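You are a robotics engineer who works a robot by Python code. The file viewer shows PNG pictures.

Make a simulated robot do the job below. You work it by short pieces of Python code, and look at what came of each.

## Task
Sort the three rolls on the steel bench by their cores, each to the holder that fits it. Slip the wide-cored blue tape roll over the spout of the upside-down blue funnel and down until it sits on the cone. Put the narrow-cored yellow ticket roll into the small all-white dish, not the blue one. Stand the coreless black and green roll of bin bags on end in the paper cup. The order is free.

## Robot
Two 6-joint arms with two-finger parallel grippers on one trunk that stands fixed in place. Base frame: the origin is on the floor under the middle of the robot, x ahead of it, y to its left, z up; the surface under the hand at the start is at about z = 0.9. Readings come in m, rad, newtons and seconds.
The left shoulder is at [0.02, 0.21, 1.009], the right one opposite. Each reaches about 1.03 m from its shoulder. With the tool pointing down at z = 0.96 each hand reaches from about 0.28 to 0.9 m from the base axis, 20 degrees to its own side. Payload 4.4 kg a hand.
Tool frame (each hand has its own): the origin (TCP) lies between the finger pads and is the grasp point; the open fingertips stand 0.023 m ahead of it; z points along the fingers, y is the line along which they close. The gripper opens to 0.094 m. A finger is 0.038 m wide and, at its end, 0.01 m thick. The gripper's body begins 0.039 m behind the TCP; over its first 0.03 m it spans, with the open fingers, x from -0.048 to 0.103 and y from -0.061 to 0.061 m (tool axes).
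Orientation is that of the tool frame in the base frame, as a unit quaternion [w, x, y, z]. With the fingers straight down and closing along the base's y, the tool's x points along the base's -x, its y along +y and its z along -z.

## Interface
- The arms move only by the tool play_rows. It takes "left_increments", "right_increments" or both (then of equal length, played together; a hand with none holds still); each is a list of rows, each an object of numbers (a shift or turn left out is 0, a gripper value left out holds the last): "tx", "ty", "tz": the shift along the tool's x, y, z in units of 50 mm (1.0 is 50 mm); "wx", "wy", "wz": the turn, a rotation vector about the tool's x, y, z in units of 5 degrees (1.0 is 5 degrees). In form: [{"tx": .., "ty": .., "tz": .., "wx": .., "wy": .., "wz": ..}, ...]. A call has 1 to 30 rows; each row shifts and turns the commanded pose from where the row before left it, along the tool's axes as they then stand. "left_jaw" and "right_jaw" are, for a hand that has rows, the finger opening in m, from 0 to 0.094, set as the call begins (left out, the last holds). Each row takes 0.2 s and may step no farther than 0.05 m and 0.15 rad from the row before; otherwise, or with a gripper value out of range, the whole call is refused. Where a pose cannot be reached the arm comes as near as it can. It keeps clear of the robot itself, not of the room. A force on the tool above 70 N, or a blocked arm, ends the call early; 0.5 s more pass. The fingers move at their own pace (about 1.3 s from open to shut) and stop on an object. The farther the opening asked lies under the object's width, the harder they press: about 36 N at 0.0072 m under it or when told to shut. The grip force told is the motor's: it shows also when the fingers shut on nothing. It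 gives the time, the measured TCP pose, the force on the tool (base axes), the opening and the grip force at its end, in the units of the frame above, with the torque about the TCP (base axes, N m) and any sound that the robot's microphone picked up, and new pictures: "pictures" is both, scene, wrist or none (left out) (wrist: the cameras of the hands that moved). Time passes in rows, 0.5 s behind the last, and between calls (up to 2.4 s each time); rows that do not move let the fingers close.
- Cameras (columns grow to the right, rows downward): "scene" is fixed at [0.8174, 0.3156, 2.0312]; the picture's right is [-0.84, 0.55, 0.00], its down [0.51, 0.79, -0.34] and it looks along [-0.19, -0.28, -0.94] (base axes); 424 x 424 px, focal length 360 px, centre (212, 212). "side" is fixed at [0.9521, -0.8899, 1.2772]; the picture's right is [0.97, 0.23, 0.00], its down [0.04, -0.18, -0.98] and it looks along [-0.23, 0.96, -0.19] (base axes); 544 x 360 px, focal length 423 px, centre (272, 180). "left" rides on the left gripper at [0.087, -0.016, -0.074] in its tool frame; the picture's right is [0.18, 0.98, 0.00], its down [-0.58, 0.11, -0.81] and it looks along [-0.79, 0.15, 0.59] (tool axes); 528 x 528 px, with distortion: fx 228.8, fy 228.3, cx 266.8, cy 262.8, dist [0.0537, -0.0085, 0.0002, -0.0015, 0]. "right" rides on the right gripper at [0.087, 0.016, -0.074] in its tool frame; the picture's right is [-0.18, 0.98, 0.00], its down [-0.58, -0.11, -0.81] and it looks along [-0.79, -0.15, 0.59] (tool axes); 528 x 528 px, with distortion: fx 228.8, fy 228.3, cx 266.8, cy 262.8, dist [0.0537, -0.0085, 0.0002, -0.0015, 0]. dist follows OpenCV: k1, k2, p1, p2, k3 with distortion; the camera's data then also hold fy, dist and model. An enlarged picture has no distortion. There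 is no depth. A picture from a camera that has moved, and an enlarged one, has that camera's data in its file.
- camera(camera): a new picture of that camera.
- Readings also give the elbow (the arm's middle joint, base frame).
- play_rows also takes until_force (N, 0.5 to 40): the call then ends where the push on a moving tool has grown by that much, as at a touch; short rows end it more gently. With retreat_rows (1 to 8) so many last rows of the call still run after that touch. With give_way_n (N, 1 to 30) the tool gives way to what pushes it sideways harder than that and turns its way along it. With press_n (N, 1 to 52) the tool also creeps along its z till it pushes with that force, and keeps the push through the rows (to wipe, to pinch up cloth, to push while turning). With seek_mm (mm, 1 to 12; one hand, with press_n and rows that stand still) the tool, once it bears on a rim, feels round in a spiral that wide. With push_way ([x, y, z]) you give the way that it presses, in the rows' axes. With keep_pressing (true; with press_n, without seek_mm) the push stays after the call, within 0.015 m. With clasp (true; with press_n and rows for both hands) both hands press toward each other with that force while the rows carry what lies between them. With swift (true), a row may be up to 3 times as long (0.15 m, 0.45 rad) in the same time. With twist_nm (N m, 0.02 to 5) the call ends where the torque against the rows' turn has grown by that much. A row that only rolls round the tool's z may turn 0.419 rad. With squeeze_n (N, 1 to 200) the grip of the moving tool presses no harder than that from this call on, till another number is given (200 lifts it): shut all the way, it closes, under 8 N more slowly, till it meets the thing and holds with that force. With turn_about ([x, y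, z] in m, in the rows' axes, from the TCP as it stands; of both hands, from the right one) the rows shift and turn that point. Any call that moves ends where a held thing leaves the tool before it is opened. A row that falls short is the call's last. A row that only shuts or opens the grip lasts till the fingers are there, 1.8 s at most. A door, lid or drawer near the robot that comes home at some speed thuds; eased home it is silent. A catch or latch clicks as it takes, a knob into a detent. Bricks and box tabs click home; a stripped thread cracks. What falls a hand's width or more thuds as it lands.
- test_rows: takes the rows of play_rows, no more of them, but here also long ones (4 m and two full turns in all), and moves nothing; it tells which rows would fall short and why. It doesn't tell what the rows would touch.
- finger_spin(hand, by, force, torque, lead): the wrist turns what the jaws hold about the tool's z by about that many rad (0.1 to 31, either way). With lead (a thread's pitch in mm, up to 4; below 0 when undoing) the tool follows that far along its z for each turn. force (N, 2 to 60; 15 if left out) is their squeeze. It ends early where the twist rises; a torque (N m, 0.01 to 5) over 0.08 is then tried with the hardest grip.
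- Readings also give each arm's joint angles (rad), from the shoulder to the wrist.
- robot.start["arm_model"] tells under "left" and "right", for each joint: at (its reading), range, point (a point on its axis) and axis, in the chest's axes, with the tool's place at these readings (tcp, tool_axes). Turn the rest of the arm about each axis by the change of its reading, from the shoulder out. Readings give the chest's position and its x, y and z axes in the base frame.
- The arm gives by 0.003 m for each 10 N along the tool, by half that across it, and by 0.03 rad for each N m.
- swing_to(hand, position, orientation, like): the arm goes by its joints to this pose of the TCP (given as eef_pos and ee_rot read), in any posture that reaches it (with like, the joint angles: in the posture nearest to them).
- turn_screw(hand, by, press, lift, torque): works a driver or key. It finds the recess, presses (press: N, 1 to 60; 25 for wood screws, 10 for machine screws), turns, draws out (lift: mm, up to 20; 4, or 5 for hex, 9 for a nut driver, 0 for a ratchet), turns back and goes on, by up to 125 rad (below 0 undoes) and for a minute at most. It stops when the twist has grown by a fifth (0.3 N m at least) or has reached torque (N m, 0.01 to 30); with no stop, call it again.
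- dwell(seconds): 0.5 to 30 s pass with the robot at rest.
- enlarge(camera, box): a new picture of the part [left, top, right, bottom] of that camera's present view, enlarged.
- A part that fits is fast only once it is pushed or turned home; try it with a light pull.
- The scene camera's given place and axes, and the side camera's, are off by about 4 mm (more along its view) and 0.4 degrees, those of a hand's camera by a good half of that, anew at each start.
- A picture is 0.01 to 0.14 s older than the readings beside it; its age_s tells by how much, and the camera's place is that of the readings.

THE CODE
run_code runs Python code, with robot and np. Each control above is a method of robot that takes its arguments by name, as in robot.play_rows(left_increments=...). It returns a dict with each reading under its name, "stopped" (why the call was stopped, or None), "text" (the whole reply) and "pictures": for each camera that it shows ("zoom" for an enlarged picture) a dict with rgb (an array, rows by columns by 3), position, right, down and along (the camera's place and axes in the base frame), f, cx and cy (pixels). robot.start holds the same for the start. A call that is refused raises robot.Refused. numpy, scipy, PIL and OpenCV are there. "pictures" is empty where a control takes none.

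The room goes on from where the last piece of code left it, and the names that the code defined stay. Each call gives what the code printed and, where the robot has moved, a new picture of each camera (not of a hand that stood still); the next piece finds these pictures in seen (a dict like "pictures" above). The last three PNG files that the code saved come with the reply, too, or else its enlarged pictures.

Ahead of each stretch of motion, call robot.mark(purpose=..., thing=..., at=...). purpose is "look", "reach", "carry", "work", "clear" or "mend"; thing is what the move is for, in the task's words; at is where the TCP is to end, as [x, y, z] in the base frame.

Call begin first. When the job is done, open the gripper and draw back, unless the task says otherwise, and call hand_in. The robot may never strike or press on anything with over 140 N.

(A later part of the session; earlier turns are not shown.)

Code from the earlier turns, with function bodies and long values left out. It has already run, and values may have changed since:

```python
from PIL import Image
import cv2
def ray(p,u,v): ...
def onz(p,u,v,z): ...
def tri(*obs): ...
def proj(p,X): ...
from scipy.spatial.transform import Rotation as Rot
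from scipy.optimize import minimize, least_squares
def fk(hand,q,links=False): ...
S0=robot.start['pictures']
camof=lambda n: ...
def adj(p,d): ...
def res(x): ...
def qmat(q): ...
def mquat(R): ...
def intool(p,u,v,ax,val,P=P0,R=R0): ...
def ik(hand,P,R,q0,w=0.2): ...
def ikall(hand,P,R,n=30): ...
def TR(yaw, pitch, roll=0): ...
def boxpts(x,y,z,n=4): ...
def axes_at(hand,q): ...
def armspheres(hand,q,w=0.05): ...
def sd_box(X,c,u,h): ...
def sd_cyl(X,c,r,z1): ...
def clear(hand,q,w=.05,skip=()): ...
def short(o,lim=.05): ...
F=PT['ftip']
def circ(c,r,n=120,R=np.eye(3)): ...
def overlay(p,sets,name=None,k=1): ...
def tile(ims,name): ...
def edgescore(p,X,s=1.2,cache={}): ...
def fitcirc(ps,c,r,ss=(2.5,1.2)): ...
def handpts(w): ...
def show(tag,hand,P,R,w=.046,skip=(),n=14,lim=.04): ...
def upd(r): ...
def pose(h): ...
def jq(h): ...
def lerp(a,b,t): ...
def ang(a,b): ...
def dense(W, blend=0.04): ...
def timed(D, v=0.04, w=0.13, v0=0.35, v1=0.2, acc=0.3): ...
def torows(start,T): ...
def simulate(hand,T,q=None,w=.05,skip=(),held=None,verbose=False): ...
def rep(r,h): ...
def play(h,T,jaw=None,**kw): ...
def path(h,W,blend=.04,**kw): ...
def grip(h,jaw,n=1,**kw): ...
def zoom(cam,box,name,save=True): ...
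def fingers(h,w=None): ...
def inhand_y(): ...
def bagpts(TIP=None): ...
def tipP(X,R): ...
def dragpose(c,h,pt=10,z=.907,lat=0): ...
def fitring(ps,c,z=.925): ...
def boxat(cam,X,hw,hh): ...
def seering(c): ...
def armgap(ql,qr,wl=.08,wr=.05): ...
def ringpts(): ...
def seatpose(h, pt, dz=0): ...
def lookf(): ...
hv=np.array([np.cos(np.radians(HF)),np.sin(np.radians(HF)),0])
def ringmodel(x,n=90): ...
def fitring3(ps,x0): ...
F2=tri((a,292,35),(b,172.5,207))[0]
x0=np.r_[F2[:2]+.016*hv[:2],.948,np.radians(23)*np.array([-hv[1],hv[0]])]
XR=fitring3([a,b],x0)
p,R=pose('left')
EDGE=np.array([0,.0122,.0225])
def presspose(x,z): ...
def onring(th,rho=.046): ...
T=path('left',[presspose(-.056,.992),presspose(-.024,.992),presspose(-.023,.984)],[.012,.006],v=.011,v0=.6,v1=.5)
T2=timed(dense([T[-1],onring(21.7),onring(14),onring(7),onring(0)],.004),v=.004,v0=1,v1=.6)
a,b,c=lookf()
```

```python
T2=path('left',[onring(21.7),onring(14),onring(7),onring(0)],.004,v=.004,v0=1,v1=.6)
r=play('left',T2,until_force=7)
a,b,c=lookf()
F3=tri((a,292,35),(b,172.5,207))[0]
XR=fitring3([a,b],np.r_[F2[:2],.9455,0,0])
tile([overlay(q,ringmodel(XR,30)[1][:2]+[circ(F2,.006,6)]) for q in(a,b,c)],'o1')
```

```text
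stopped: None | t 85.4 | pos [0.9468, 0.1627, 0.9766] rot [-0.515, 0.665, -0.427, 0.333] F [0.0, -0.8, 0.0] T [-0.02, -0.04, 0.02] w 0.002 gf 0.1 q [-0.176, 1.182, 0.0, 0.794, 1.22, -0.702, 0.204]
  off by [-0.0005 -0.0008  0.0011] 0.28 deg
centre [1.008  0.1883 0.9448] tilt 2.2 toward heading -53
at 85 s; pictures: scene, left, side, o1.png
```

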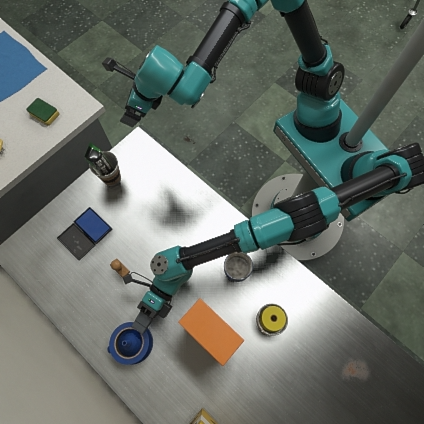

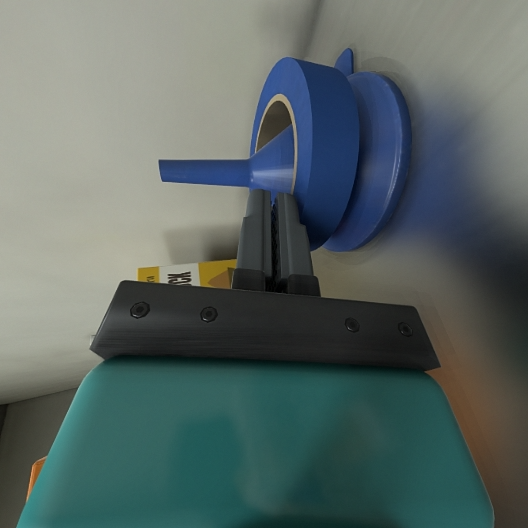

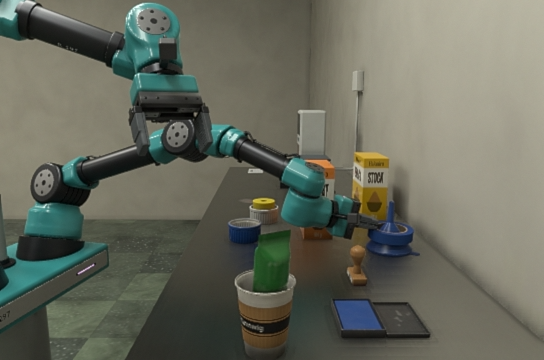

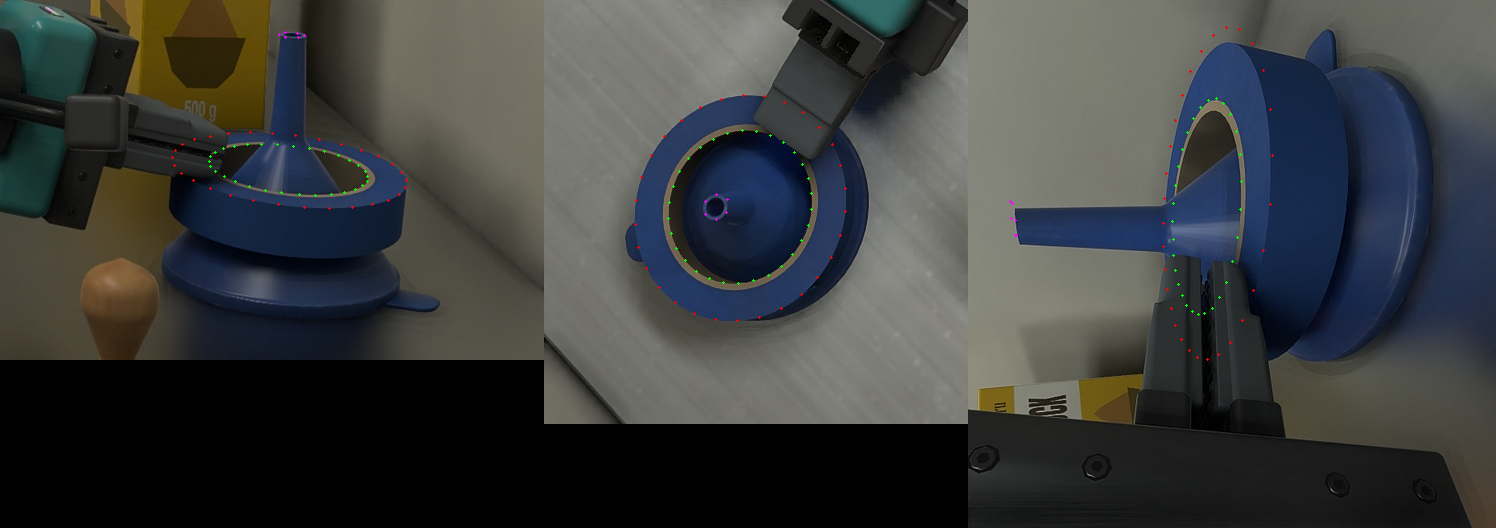

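```python
p,R=pose('left');PLW=np.array([.68,.06,1.17])
robot.mark(purpose='clear',thing='blue tape roll',at=PLW.tolist())
P1=p-.055*hv+[0,0,.05]
T=path('left',[(p-.004*hv+[0,0,.02],R),(P1,R)],.012,v=.028,v0=.35,v1=.8)
T3=timed(dense([(P1,R),(np.array([.79,.085,1.12]),TR(20,18,90)),(PLW,TR(16,22,90))],.05),v=.04,v0=.6)
Q=simulate('left',T,w=.002);Q=simulate('left',T3,q=Q[-1],w=.094);print(min(armgap(q,jq('right'),.094,.085) for q in Q))
r=play('left',T);r=play('left',T3,jaw=.094)
a=zoom('side',[345,195,450,265],'dt',0);b=zoom('scene',[92,304,172,384],'st',0)
XR=fitring3([a,b],XR)
tile([a['rgb'],b['rgb']],'o1')
a=zoom('side',[200,150,460,360],'dall',0);b=zoom('scene',[40,130,320,410],'sall',0);tile([a['rgb'],b['rgb']],'o2')
d=cv2.absdiff(robot.camera(camera='scene')['pictures']['scene']['rgb'],S0['scene']['rgb'])
Image.fromarray(cv2.resize(np.clip(d.astype(int)*2,0,255).astype(np.uint8),None,fx=2,fy=2)).save('o3.png')
```

```text
rows 5 err 0.0000 smin 0.057 dq 0.08 q [-0.25  1.03  0.    1.04  1.19 -0.8   0.29] {'table': (0.034, 'body', 0), 'stamp': (0.032, 'cam', 0), 'funnel': (0.029, 'finger', 0)}
rows 10 err 0.0000 smin 0.069 dq 0.08 q [-0.5   0.54  0.    1.63  1.41 -0.86  0.22] {}
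(0.077, 'wrist', 'wrist')
stopped: None | t 86.8 | pos [0.8962, 0.1421, 1.0253] rot [-0.515, 0.665, -0.427, 0.333] F [-0.6, 1.4, -0.2] T [0.0, -0.01, 0.0] w 0.0022 gf 0.1 q [-0.243, 1.026, 0.0, 1.04, 1.182, -0.789, 0.297]
  off by [-0.0004  0.0018 -0.0013] 0.0 deg
stopped: None | t 89.2 | pos [0.6809, 0.0629, 1.17] rot [-0.445, 0.661, -0.5, 0.34] F [0.0, 0.8, 0.6] T [-0.02, 0.04, 0.02] w 0.0936 gf 0.1 q [-0.494, 0.534, 0.0, 1.634, 1.401, -0.852, 0.216]
  off by [0.0009 0.0029 0.    ] 0.47 deg
centre [1.0079 0.1883 0.9448] tilt 2.1 toward heading -55
at 89 s; pictures: scene, left, side, o1.png, o2.png, o3.png
```

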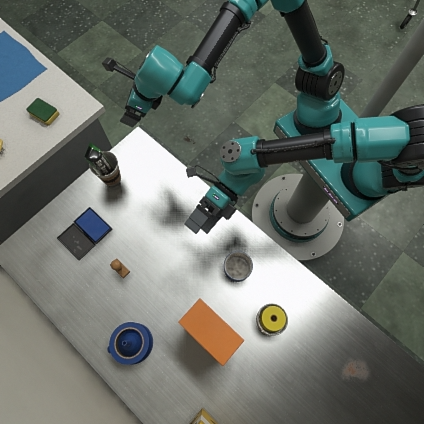

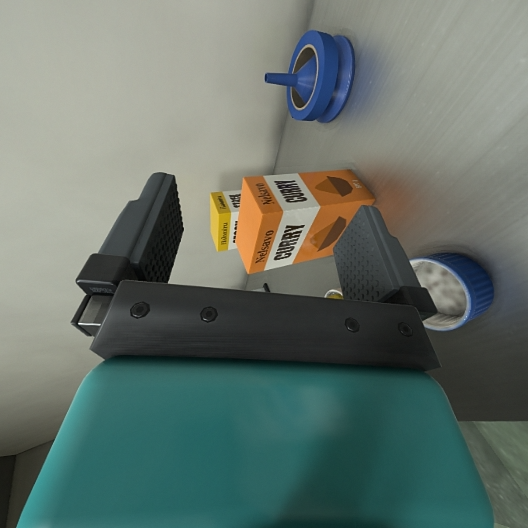

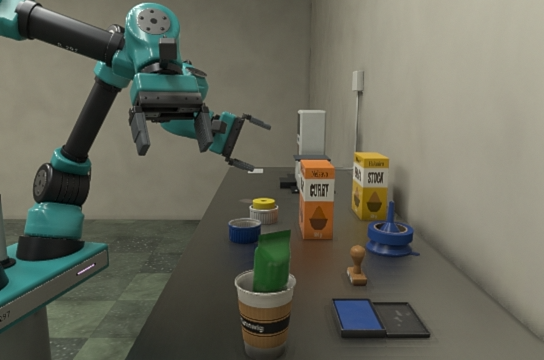

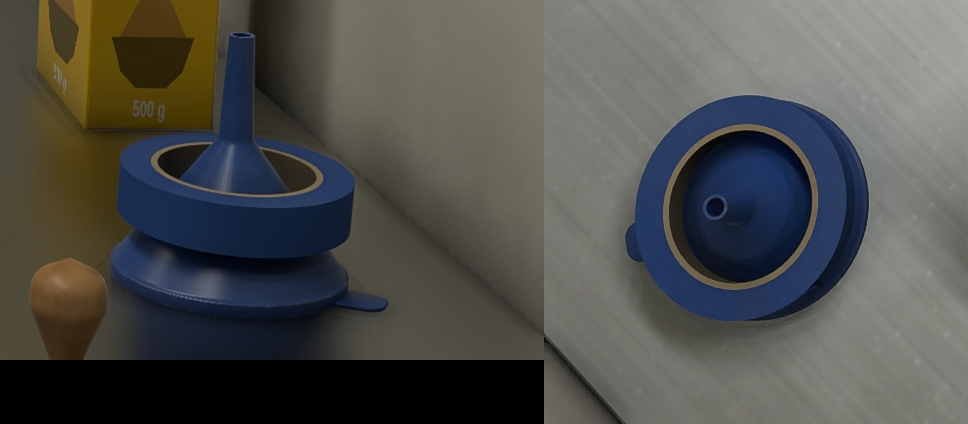

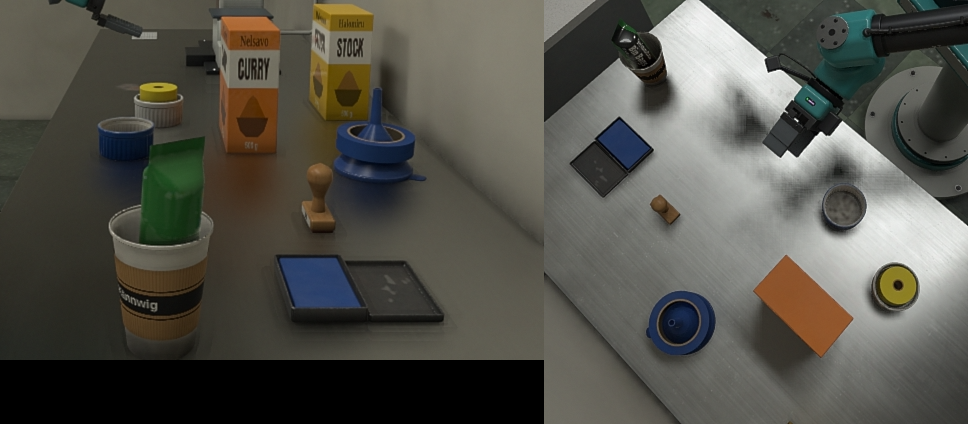

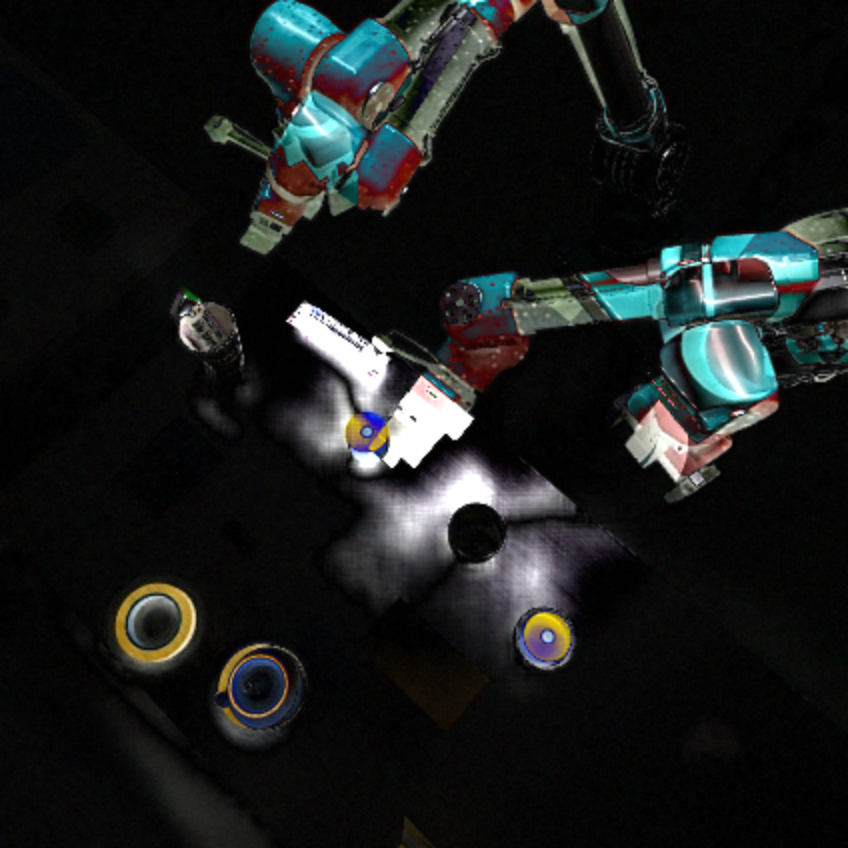

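Request:
hand_in()

```text
Handed in.
```

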